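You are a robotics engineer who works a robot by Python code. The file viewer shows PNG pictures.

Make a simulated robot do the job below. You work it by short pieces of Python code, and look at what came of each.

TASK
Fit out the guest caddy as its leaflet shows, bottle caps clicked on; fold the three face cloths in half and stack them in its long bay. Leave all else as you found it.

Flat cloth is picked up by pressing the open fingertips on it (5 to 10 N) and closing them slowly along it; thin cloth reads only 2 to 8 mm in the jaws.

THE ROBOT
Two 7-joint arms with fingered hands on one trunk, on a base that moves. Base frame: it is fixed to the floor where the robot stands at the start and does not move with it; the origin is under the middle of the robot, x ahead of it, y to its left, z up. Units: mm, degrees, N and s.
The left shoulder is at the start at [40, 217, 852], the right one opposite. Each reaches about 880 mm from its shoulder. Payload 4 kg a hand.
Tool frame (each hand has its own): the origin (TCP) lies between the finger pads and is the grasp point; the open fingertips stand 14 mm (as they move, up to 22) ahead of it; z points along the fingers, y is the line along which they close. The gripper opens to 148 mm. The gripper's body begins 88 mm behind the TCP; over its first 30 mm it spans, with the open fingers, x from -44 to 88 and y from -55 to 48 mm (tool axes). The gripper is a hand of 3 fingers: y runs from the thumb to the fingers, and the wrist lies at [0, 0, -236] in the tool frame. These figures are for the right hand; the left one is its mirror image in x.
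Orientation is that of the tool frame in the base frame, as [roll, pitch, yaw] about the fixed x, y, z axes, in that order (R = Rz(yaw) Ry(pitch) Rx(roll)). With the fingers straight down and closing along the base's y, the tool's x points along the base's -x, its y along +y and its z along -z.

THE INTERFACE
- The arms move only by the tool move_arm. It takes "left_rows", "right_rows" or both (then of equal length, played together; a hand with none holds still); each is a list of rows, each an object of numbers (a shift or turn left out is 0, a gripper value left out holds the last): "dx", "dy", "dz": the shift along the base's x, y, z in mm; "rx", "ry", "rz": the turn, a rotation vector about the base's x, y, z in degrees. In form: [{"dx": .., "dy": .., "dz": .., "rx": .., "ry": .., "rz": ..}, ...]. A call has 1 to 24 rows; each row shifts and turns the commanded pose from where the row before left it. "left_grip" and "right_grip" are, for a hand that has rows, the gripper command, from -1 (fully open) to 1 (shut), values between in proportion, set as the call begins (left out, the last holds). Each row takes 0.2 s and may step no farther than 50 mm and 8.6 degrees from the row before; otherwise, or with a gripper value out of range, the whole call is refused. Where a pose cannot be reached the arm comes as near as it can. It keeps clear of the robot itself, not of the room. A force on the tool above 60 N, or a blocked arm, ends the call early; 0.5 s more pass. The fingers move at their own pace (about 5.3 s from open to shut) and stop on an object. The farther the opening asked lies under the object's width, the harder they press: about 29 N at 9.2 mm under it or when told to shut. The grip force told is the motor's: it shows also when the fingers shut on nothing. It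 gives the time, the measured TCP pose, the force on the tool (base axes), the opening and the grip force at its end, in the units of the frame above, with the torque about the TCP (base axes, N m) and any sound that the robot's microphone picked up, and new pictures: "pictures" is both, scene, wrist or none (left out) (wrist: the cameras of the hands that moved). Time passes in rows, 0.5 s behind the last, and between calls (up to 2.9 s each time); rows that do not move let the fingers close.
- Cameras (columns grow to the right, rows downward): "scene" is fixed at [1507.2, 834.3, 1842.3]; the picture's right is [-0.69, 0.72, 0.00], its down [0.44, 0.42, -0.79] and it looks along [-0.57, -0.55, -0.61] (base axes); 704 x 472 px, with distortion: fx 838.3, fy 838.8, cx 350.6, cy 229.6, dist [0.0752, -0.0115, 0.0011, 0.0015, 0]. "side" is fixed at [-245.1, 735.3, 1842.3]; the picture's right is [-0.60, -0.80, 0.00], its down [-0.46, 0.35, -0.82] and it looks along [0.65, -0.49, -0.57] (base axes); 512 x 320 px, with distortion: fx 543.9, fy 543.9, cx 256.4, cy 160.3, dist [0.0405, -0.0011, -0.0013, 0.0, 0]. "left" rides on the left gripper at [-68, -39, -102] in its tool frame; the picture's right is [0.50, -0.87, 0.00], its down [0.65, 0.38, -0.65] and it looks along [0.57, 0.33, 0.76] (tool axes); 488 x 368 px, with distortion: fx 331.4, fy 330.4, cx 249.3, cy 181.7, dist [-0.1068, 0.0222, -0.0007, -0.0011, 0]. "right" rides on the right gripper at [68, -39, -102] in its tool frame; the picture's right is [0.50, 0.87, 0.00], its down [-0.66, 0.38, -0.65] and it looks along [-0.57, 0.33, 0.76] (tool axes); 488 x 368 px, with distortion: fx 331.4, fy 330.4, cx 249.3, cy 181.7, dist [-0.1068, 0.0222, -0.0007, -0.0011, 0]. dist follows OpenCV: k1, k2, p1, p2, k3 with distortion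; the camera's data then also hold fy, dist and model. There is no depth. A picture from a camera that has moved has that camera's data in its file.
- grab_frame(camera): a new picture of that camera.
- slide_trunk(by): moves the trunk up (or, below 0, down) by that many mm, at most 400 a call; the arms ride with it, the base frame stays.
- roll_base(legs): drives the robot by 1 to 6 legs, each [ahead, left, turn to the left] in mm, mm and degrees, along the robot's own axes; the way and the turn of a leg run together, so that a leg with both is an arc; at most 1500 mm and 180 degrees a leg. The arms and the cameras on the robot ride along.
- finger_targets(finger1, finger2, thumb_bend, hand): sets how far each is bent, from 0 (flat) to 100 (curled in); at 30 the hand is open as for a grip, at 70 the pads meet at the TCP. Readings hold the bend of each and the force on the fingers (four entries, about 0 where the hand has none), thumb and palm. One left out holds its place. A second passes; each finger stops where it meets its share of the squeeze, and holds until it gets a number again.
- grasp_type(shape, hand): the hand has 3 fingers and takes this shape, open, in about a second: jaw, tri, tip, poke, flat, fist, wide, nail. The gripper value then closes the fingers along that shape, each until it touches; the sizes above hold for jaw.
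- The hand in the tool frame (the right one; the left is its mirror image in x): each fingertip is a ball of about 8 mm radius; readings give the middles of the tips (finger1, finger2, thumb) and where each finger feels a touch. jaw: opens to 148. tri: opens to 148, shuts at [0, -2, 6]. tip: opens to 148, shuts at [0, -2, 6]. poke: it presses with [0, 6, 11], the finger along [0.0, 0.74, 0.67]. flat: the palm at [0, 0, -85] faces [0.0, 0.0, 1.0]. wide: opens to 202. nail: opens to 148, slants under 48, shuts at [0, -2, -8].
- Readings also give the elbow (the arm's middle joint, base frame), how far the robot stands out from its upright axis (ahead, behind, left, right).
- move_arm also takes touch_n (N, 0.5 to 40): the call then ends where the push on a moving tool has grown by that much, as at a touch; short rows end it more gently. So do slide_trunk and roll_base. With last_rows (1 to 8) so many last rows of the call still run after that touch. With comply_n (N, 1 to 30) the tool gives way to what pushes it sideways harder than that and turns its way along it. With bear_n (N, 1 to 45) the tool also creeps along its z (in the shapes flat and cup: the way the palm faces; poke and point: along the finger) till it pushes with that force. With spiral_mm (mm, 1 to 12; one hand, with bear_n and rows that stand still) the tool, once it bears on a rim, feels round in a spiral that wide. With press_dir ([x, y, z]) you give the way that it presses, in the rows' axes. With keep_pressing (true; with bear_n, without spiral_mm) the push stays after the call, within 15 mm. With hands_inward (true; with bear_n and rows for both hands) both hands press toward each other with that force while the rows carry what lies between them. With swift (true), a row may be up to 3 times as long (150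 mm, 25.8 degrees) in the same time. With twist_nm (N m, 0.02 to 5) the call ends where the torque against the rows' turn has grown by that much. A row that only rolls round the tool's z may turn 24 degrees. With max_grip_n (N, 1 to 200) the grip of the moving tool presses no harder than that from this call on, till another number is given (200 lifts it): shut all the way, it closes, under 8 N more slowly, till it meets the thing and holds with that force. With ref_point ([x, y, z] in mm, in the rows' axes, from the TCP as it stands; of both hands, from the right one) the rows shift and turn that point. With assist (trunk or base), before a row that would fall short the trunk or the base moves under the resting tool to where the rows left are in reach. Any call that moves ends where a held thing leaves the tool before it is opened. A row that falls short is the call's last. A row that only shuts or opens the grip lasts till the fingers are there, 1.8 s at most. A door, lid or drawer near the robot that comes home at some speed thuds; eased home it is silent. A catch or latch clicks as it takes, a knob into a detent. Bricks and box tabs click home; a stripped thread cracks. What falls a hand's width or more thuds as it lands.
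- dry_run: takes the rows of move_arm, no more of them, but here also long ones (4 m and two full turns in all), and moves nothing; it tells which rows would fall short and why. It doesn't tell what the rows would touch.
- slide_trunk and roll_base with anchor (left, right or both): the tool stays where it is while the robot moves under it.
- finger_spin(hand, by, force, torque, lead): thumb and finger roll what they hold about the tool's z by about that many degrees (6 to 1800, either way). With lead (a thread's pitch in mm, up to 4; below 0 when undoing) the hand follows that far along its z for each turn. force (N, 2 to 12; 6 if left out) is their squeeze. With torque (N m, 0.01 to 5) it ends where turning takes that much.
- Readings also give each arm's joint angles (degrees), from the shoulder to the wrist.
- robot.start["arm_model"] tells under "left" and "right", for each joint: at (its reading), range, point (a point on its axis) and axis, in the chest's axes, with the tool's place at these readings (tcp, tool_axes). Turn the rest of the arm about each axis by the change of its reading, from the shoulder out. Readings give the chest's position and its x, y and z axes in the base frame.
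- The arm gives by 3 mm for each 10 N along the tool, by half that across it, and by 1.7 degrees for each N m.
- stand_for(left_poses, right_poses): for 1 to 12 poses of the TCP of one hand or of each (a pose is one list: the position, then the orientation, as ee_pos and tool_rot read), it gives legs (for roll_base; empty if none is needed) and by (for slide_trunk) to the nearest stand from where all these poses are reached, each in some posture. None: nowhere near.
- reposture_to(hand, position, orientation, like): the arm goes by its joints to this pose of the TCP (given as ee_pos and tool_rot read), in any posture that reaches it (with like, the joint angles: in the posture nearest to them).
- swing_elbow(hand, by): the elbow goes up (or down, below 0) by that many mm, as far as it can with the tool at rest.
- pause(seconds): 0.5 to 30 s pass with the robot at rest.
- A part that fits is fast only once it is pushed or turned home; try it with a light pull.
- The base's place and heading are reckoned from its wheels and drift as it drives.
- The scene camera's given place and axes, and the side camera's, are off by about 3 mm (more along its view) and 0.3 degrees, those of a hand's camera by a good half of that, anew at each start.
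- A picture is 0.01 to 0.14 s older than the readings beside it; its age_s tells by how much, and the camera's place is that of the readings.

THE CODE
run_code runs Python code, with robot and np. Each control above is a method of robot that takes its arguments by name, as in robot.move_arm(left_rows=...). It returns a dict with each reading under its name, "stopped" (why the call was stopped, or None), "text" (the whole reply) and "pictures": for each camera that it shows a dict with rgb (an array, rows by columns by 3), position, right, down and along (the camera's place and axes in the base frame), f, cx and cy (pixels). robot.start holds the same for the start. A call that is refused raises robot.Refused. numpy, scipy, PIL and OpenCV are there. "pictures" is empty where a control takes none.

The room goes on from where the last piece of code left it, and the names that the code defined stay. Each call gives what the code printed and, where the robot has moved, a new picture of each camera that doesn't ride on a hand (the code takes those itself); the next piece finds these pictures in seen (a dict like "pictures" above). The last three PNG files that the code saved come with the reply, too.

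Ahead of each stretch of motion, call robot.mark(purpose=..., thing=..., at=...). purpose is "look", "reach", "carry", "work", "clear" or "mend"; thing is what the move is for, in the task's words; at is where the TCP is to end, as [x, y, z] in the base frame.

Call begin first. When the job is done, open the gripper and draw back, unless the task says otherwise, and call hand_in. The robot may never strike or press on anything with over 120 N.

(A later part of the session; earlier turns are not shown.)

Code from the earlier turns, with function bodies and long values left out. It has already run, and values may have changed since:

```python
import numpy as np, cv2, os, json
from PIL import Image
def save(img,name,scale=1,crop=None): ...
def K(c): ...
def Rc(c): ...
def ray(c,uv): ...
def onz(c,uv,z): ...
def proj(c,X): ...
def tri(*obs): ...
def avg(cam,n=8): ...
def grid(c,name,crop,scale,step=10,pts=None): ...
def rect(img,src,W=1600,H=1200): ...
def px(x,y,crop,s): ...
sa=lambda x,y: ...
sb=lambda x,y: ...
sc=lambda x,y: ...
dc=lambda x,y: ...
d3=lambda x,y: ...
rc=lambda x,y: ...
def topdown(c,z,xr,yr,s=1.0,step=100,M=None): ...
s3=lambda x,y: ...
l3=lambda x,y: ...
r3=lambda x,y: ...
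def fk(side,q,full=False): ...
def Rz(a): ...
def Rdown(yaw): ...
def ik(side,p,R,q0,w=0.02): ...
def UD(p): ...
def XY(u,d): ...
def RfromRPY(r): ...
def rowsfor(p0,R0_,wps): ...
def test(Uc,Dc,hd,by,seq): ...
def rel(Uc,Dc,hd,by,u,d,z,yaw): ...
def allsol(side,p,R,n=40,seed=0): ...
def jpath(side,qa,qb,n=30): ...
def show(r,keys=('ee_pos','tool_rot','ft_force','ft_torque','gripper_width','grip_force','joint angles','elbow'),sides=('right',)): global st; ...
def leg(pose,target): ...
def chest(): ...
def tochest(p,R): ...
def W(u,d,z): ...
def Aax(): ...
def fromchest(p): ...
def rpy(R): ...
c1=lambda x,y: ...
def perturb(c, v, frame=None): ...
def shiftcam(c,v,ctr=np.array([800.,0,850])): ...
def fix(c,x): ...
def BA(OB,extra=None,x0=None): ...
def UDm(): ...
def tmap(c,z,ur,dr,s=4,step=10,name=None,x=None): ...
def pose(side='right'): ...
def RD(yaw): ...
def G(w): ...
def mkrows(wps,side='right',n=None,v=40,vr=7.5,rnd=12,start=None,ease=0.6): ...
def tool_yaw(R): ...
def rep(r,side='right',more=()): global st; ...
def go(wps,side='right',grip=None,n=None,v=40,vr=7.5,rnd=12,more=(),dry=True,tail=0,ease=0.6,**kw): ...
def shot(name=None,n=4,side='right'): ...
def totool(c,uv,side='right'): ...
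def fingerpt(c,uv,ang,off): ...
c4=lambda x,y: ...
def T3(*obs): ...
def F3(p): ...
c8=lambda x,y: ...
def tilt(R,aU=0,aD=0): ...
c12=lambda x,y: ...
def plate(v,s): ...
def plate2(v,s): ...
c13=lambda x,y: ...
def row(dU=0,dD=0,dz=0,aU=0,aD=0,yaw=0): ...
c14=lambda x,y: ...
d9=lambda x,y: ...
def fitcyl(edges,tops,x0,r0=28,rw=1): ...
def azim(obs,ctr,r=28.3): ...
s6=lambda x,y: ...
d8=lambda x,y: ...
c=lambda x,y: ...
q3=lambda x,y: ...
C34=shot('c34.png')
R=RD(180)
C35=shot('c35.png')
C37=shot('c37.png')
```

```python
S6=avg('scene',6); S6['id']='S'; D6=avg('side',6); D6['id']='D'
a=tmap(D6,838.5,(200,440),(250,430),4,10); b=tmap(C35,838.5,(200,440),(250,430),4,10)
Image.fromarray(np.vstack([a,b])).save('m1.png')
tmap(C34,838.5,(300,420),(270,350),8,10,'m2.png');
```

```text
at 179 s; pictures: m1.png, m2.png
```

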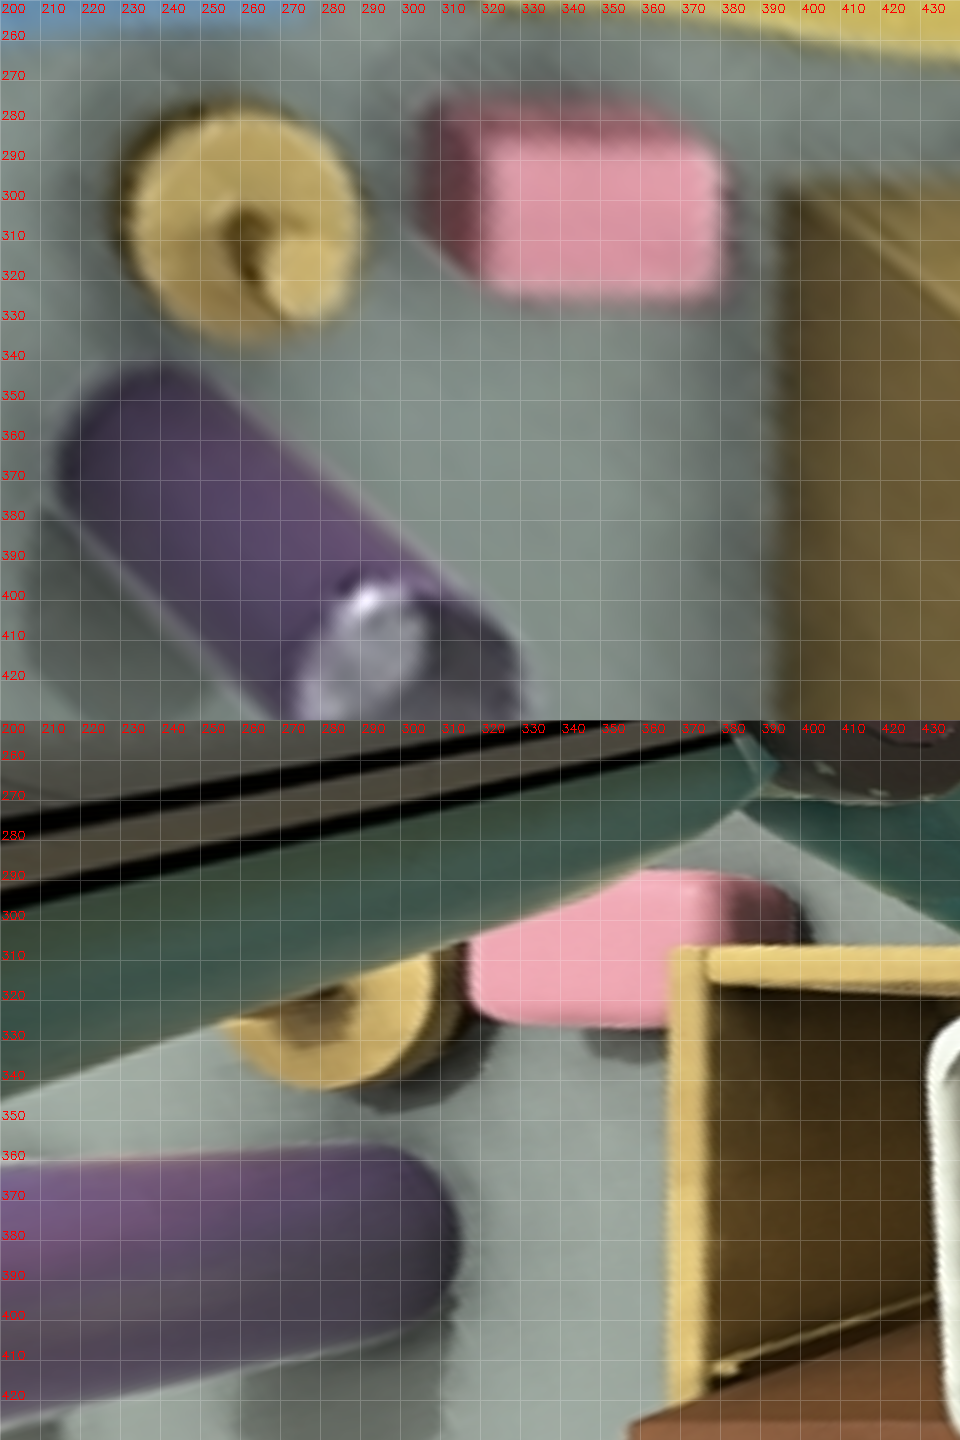

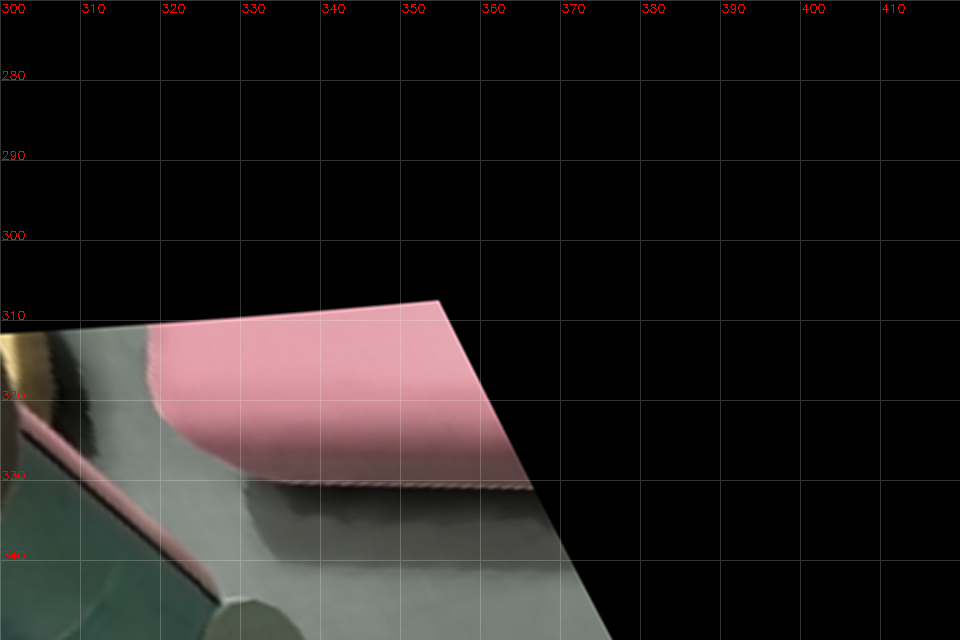

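```python
for off in (8,9,10,11):
    print(off,'f1 b55',fingerpt(C37,(382,99),30,off),fingerpt(C37,(461,149),30,off),' edge',fingerpt(C37,(409,93),30,off),fingerpt(C37,(421,160),30,off), 'thumb b45',fingerpt(C37,(94,95),270,off))
```

```text
8 f1 b55 (np.float64(50.5), np.float64(-12.3)) (np.float64(58.9), np.float64(-44.3))  edge (np.float64(57.8), np.float64(-15.3)) (np.float64(50.3), np.float64(-42.7)) thumb b45 (np.float64(56.8), np.float64(-15.5))
9 f1 b55 (np.float64(50.3), np.float64(-13.8)) (np.float64(58.5), np.float64(-45.3))  edge (np.float64(57.5), np.float64(-16.8)) (np.float64(50.1), np.float64(-43.7)) thumb b45 (np.float64(56.5), np.float64(-17.0))
10 f1 b55 (np.float64(50.1), np.float64(-15.4)) (np.float64(58.2), np.float64(-46.2))  edge (np.float64(57.1), np.float64(-18.3)) (np.float64(49.9), np.float64(-44.8)) thumb b45 (np.float64(56.2), np.float64(-18.5))
11 f1 b55 (np.float64(49.9), np.float64(-16.9)) (np.float64(57.8), np.float64(-47.2))  edge (np.float64(56.8), np.float64(-19.8)) (np.float64(49.7), np.float64(-45.8)) thumb b45 (np.float64(55.9), np.float64(-20.0))
at 179 s; pictures: none, as the robot has not moved
```

```python
R=RD(180)
robot.mark(purpose='reach',thing='soap',at=F3(W(347.5,323,838)))
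r=go([(W(566,367,922),R),(W(420,335,925),R),(W(347,323.3,915),R),(W(347.5,323.3,838.5),R)],n=15,rnd=10,ease=0.7,more=('fingertips','finger forces','bend'))
C38=shot('c38.png')
tmap(C38,836,(300,400),(260,360),9,10,'m1.png');
```

```text
t 182.5 stopped: None
  right UDz [346.6 323.9] 838.9 yaw 179.8 zaxis(U,D) [0.2 0. ] F [0.1, 0.1, 0.4] T [-0.01, 0.01, 0.02] w 64.0 gf 0.0 q [81.9, 14.0, 94.4, 122.8, -44.8, -113.0, -29.9]
     fingertips [[31.3, 17.5, 6.2], [-31.3, 18.5, 5.8], [0.3, -54.1, 6.5]]
     finger forces [0.0, 0.0, 0.0, 0.1, 0.1, 0.1]
     bend [55.0, 55.0, 45.0]
   right joints allow a turn about the tool's z of : [220.0, -180.0]
at 182 s; pictures: scene, side, c38.png, m1.png
```

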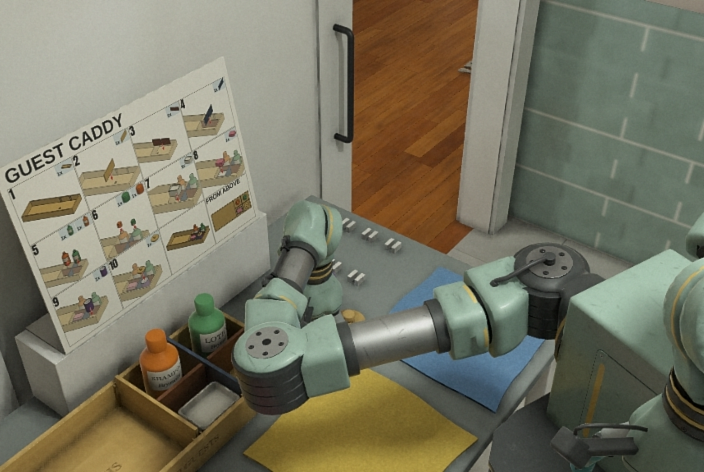

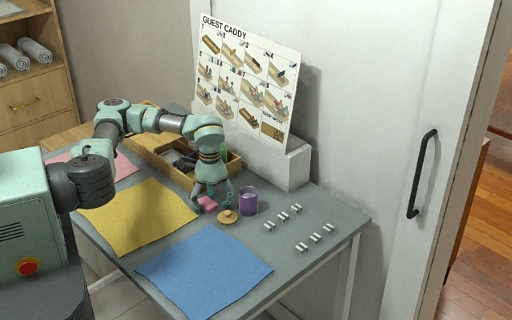

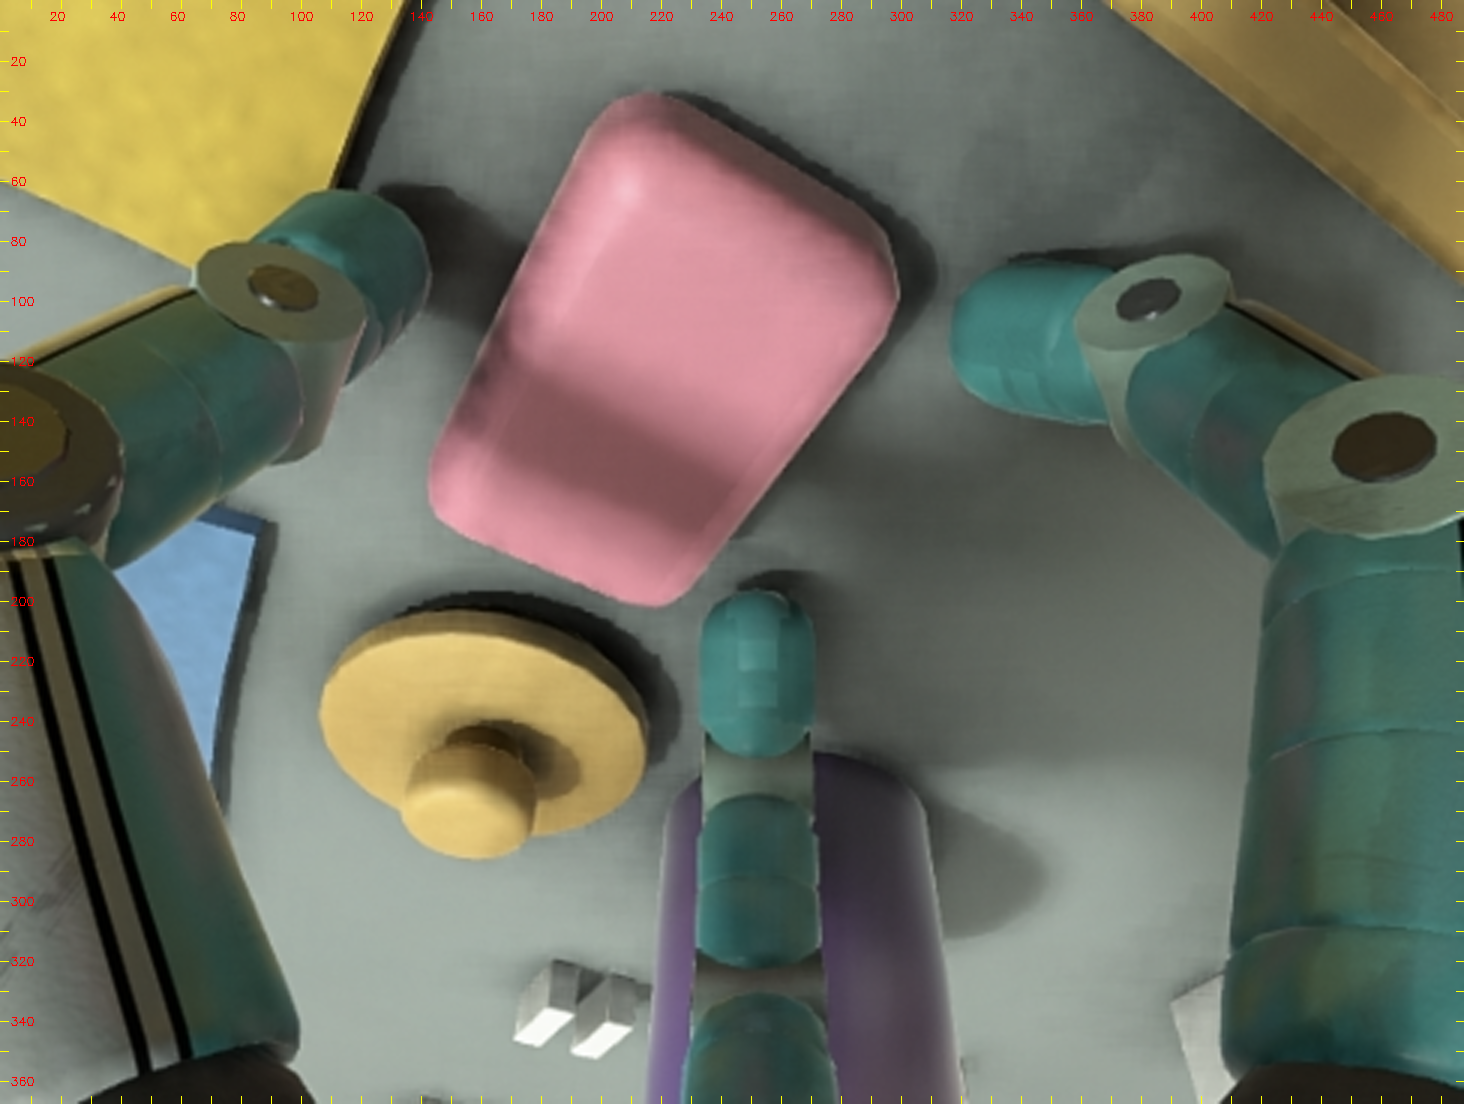

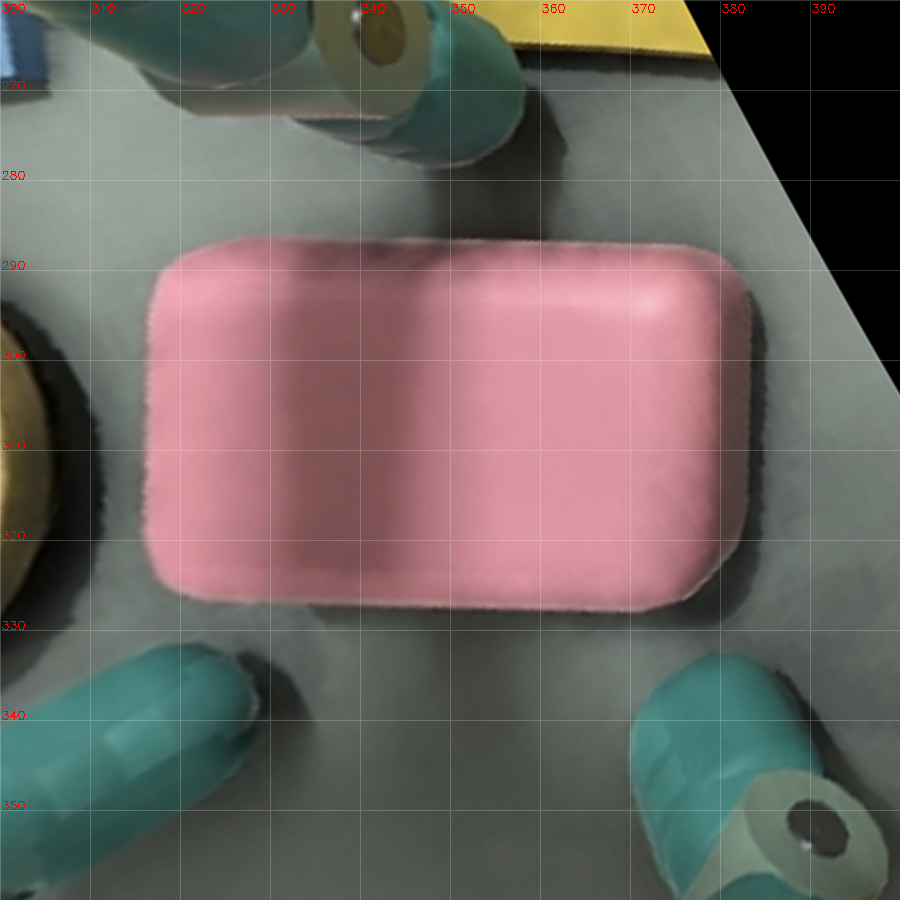

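```python
robot.mark(purpose='reach',thing='soap',at=F3(W(347.5,323.5,837.3)))
r=go([(W(347.6,323.6,837.3),R)],n=1)
r=rep(robot.finger_targets(finger1=68,finger2=68,thumb_bend=53,hand='right'),more=('fingertips','finger forces','bend'))
C39=shot('c39.png')
tmap(C39,836,(300,400),(260,360),9,10,'m1.png');
```

```text
t 183.1 stopped: None
  right UDz [348.2 323.9] 837.2 yaw 179.8 zaxis(U,D) [0.2 0. ] F [-0.1, -0.1, 0.7] T [0.03, -0.02, 0.01] w 64.0 gf 0.1 q [81.8, 13.7, 94.7, 122.7, -44.7, -112.8, -29.8]
   right joints allow a turn about the tool's z of : [220.0, -180.0]
t 184.3 stopped: None
  right UDz [348.3 323.3] 836.9 yaw 179.8 zaxis(U,D) [ 0.2 -0.1] F [0.2, 0.0, 1.7] T [0.05, 0.04, 0.01] w 36.8 gf 11.3 q [81.8, 13.7, 94.7, 122.8, -44.7, -112.8, -29.8]
     fingertips [[8.9, 8.2, 7.0], [-8.4, 7.7, 7.2], [0.1, -42.7, 6.0]]
     finger forces [5.3, 5.8, 0.0, 0.0, 11.5, 0.0]
     bend [67.0, 67.0, 51.0]
   left_mean force : [-0.72, 0.15, -0.37]
   right_mean force : [0.58, -0.42, 1.78]
   right_touch : [[9.2, 2.2, 7.3], [-9.4, 2.8, 6.9], [0.3, -37.8, 5.9]]
at 184 s; pictures: scene, side, c39.png, m1.png
```

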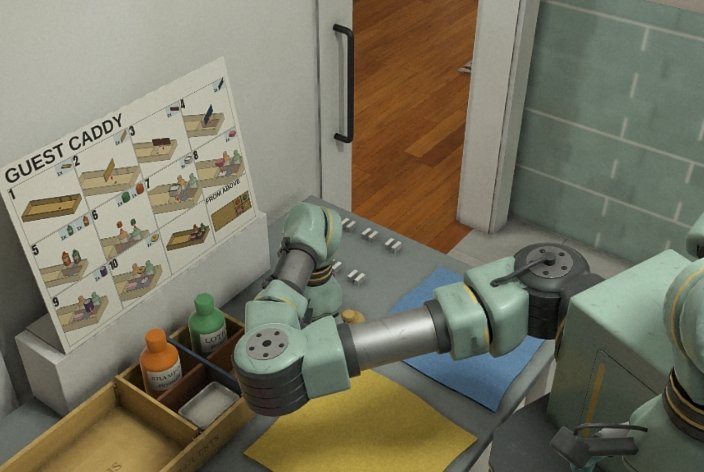

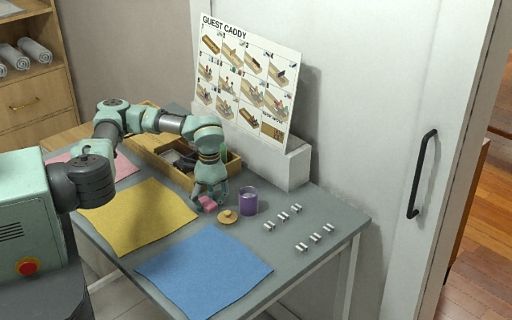

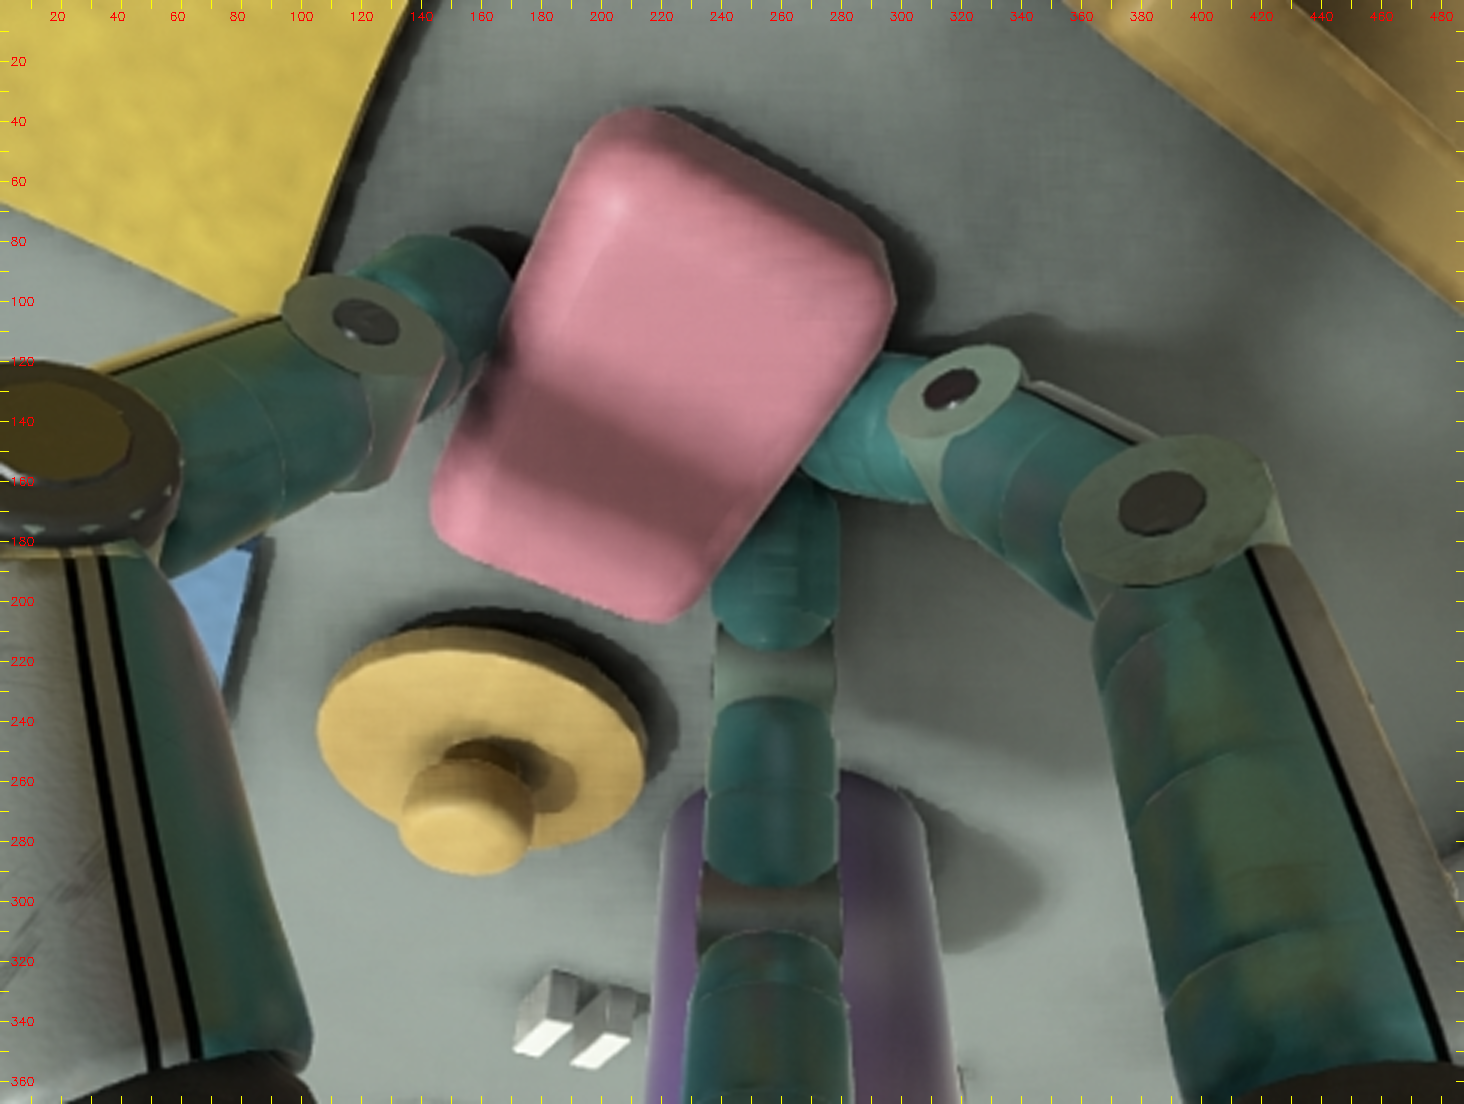

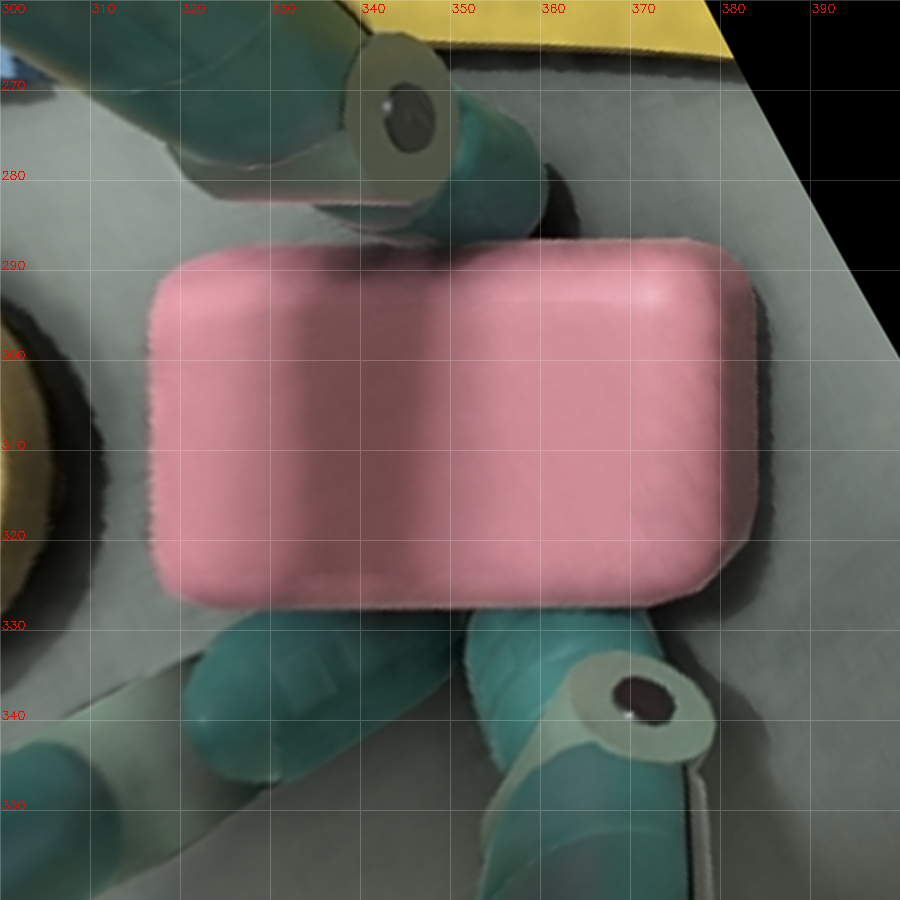

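```python
robot.mark(purpose='carry',thing='soap',at=F3(W(568.7,367.5,883)))
r=go([(W(349,326,918),R),(W(420,345,922),R),(W(566,367,920),R),(W(568.7,367.5,897),R)],n=13,rnd=10,ease=0.7,more=('fingertips','finger forces','bend'))
C40=shot('c40.png')
p,_=pose()
a=tmap(C40,p[2]-0.9,(510,630),(310,400),7,10); b=tmap(C40,868.5,(510,630),(310,400),7,10)
Image.fromarray(np.vstack([a,b])).save('m1.png')
```

```text
t 187.4 stopped: None
  right UDz [569.  367.7] 897.7 yaw -179.7 zaxis(U,D) [-0.4  0.2] F [0.2, 0.1, 0.0] T [-0.04, 0.04, 0.01] w 36.8 gf 12.3 q [92.6, -2.7, 90.5, 94.9, -58.0, -108.1, 11.9]
     fingertips [[9.0, 9.3, 8.3], [-9.4, 9.1, 6.8], [0.2, -42.5, 5.6]]
     finger forces [5.5, 6.4, 0.1, 0.0, 11.9, 0.0]
     bend [67.0, 67.0, 52.0]
   right_touch : [[8.1, 3.3, 7.8], [-9.9, 2.3, 6.8], [0.4, -36.3, 5.9]]
   right joints allow a turn about the tool's z of : [160.0, -220.0]
at 187 s; pictures: scene, side, c40.png, m1.png
```

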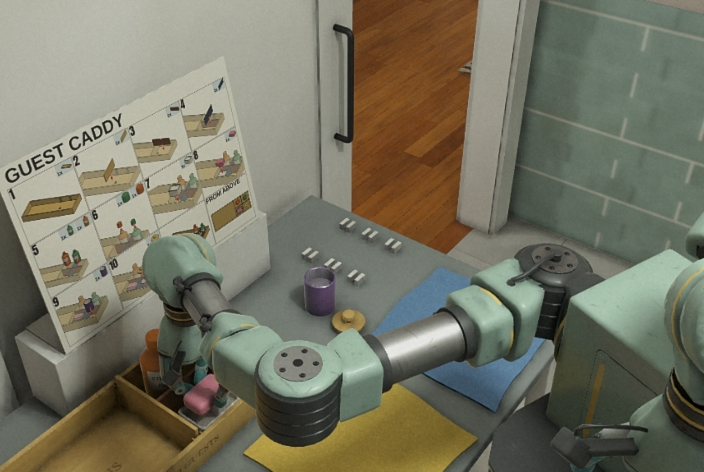

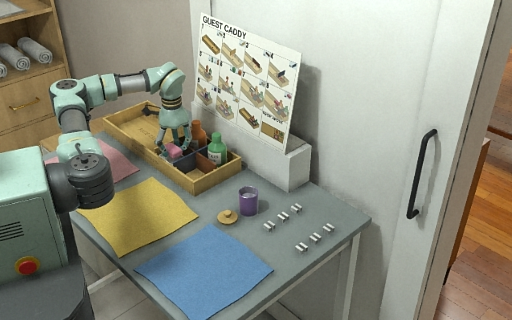

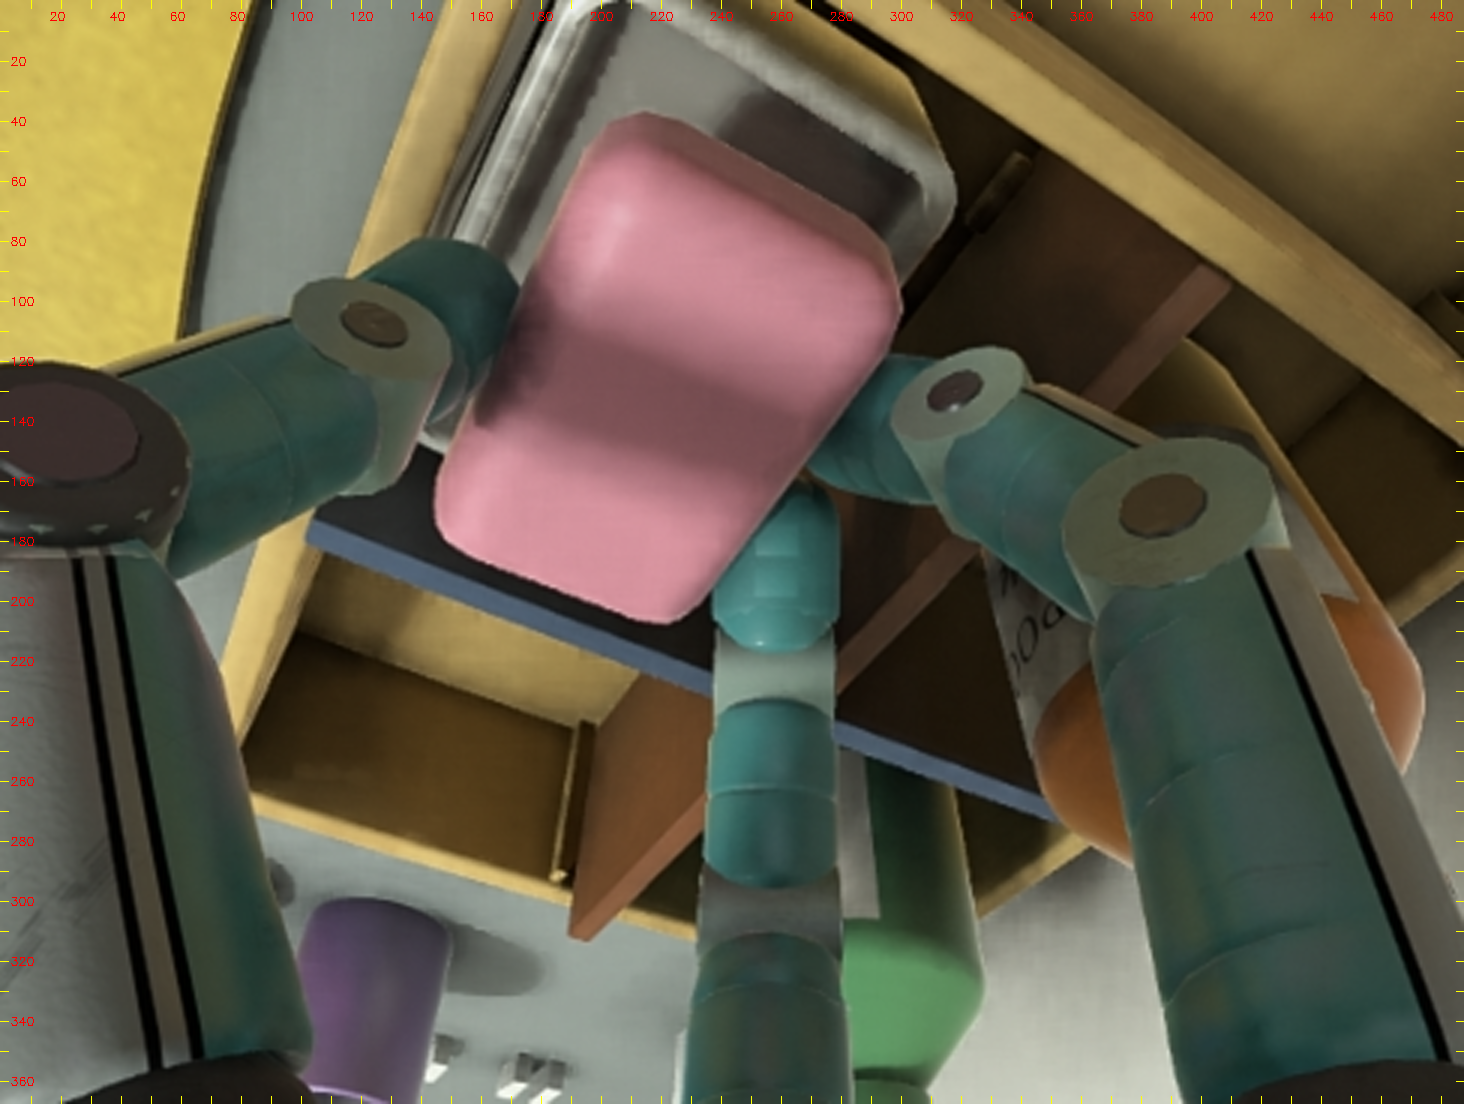

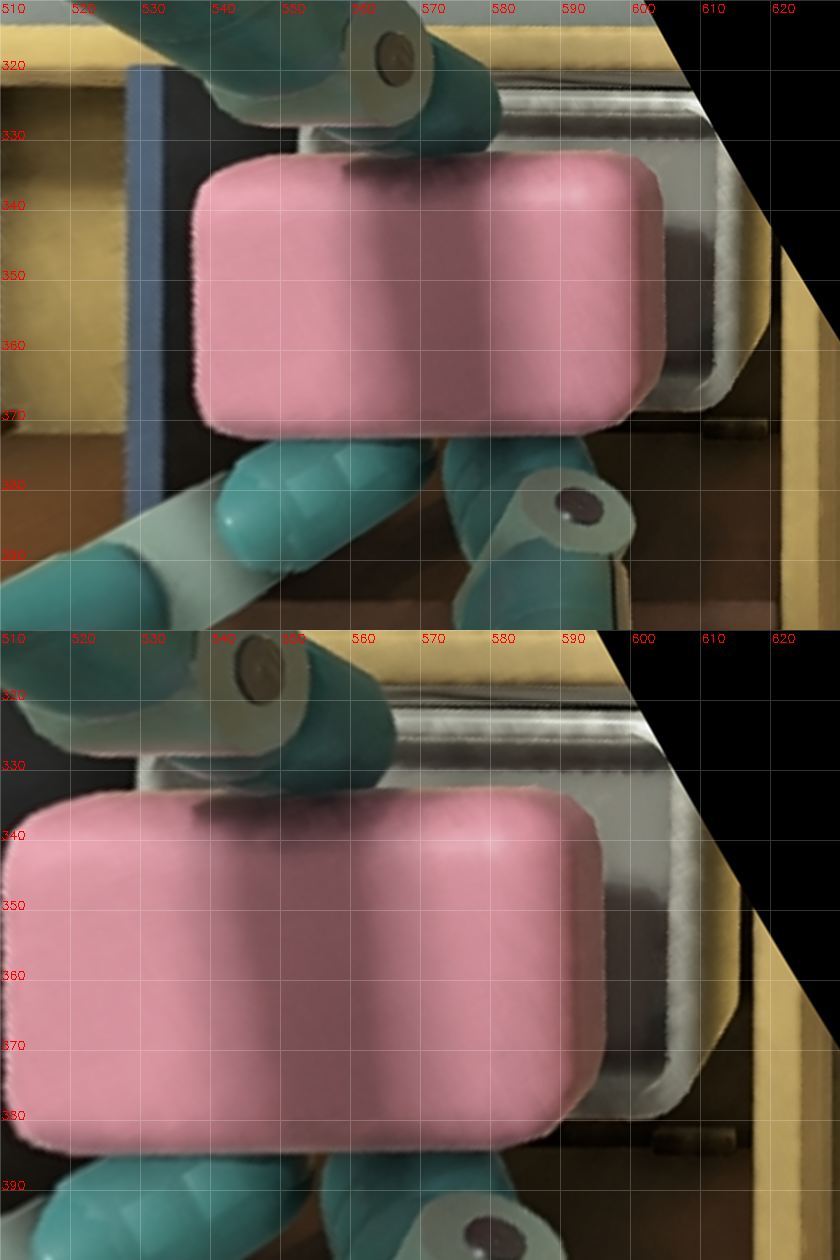

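```python
r=go([(W(568.6,367.5,880),R)],n=5,touch_n=3,more=('fingertips','finger forces','bend'))
p,_=pose()
if p[2]<887:
    robot.mark(purpose='clear',thing='soap',at=F3(p))
    r=rep(robot.finger_targets(finger1=57,finger2=57,thumb_bend=50.5,hand='right'),more=('fingertips','finger forces','bend'))
C41=shot('c41.png')
tmap(C41,874,(510,630),(310,400),8,10,'m1.png');
```

```text
t 188.9 stopped: stopped in row 5 (right hand): the force on the tool changed by as much as was asked; the commanded pose now lies on the row's line, as far along as the tool got
  right UDz [569.  367.6] 886.6 yaw -179.8 zaxis(U,D) [-0.  -0.1] F [-0.1, -0.2, 0.8] T [0.02, -0.01, 0.01] w 36.8 gf 10.5 q [91.7, -2.5, 91.5, 95.0, -57.1, -107.5, 11.3]
     fingertips [[8.9, 8.2, 7.1], [-10.4, 8.4, 6.9], [-0.7, -44.0, 6.5]]
     finger forces [4.9, 5.7, 0.1, 0.1, 10.1, 0.1]
     bend [67.0, 67.0, 53.0]
   right_touch : [[8.7, 2.8, 8.0], [-9.8, 2.2, 7.2], [0.1, -37.3, 7.2]]
   right joints allow a turn about the tool's z of : [160.0, -230.0]
   stopped in row 5 (right hand) : the force on the tool changed by as much as was asked; the commanded pose now lies on the row's line, as far along as the tool got
t 190.1 stopped: None
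  right UDz [568.4 372.1] 888.3 yaw -180.0 zaxis(U,D) [0.2 0.2] F [1.6, -9.5, 3.2] T [-0.03, 0.01, -0.03] w 57.6 gf 5.0 q [91.9, -2.1, 91.3, 94.7, -57.0, -107.3, 11.4]
     fingertips [[27.4, 18.2, 7.6], [-26.7, 17.0, 6.9], [-0.7, -49.2, 7.7]]
     finger forces [0.0, 0.1, 0.0, 0.0, 10.0, 0.0]
     bend [56.0, 56.0, 42.0]
   left_mean force : [-0.76, -0.24, 0.31]
   right_mean force : [1.01, -4.64, 1.76]
   right_touch : [None, None, [2.2, -55.1, 13.5]]
at 190 s; pictures: scene, side, c41.png, m1.png
```

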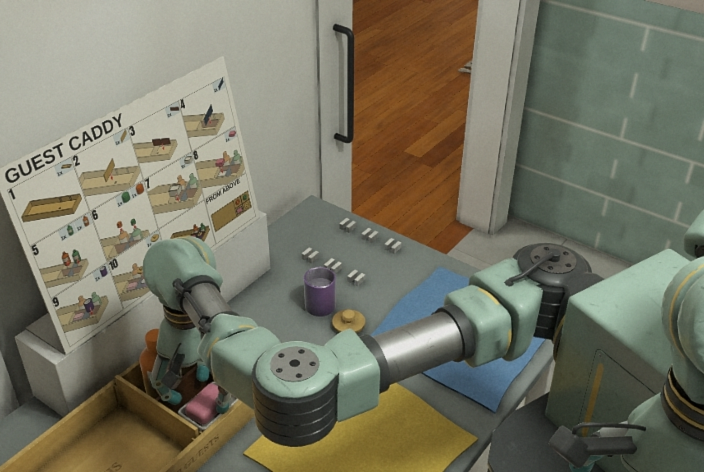

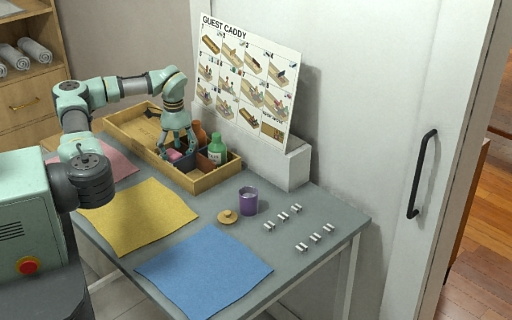

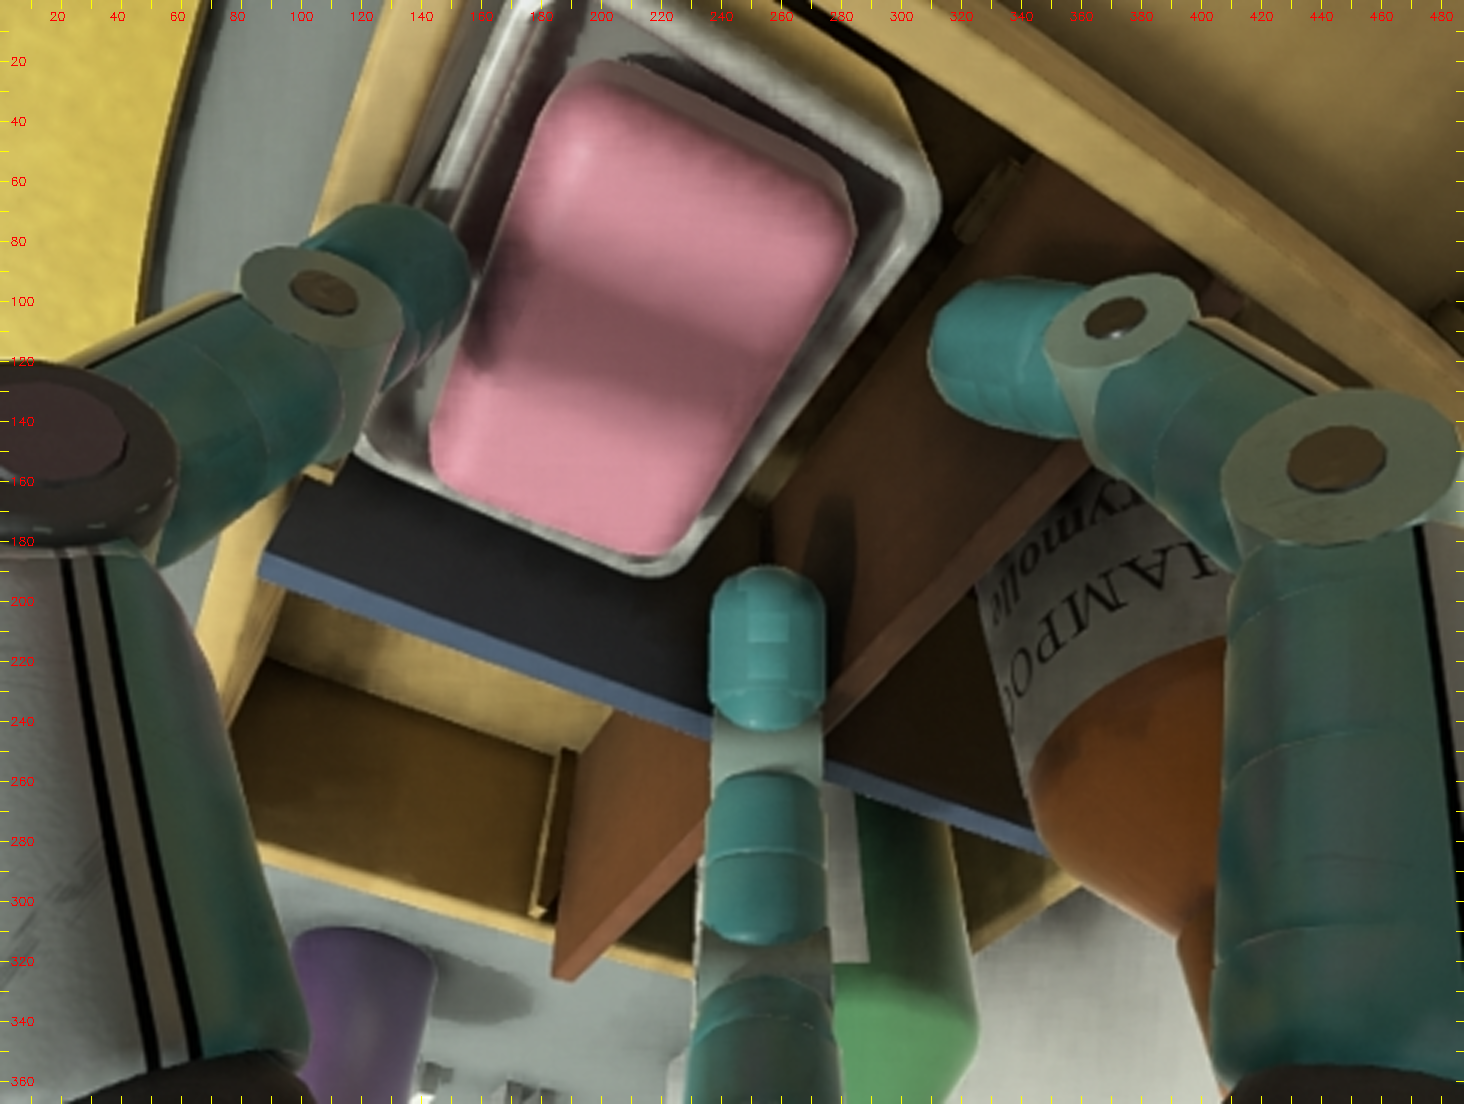

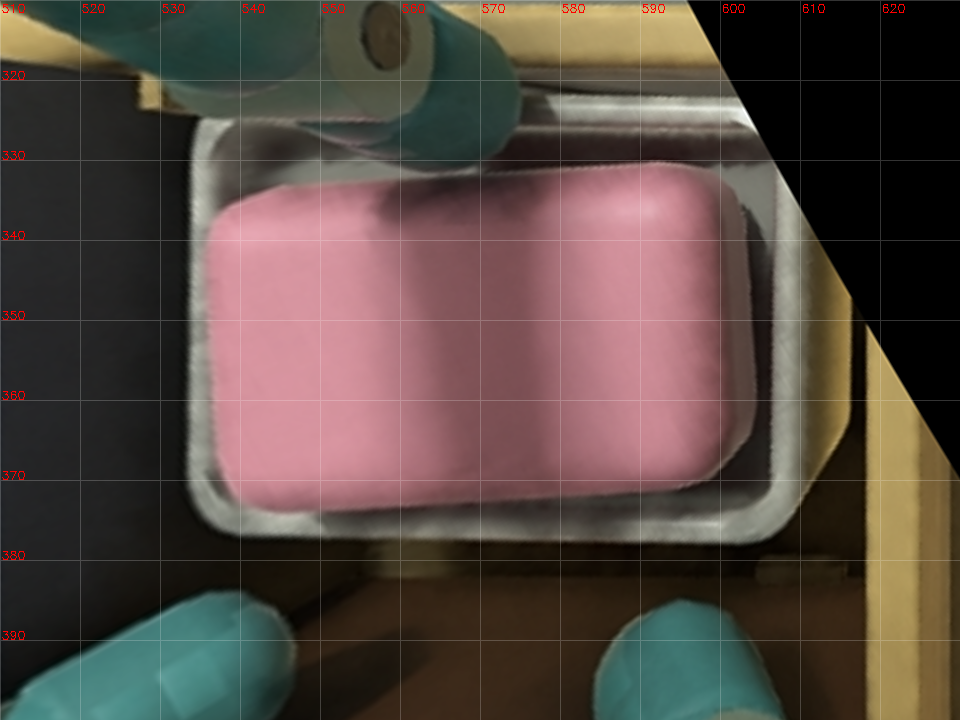

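```python
robot.mark(purpose='reach',thing='jar',at=F3(W(257,384,887.5)))
r=go([(W(568.5,368,935),RD(180)),(W(470,350,940),RD(210)),(W(275,378,935),RD(268)),(W(257,384,912),RD(270))],grip=74,n=19,rnd=10,ease=0.7,more=('fingertips','finger forces','bend','shape'))
C42=shot('c42.png')
tmap(C42,887,(200,320),(330,440),8,10,'m1.png');
```

```text
t 194.6 stopped: None
  right UDz [257.2 379.6] 910.3 yaw -89.9 zaxis(U,D) [-0.3 -0.3] F [0.0, 0.1, 0.4] T [-0.01, -0.01, 0.01] w 74.0 gf 0.0 q [77.6, 32.6, 81.6, 110.0, -33.2, -137.5, -109.4]
     fingertips [[39.4, 22.8, 6.0], [-38.3, 21.5, 5.8], [0.3, -44.8, 6.1]]
     finger forces [0.0, 0.0, 0.0, 0.0, 0.0, 0.0]
     bend [50.0, 50.0, 50.0]
     shape jaw
   right joints allow a turn about the tool's z of : [300.0, -80.0]
at 195 s; pictures: scene, side, c42.png, m1.png
```

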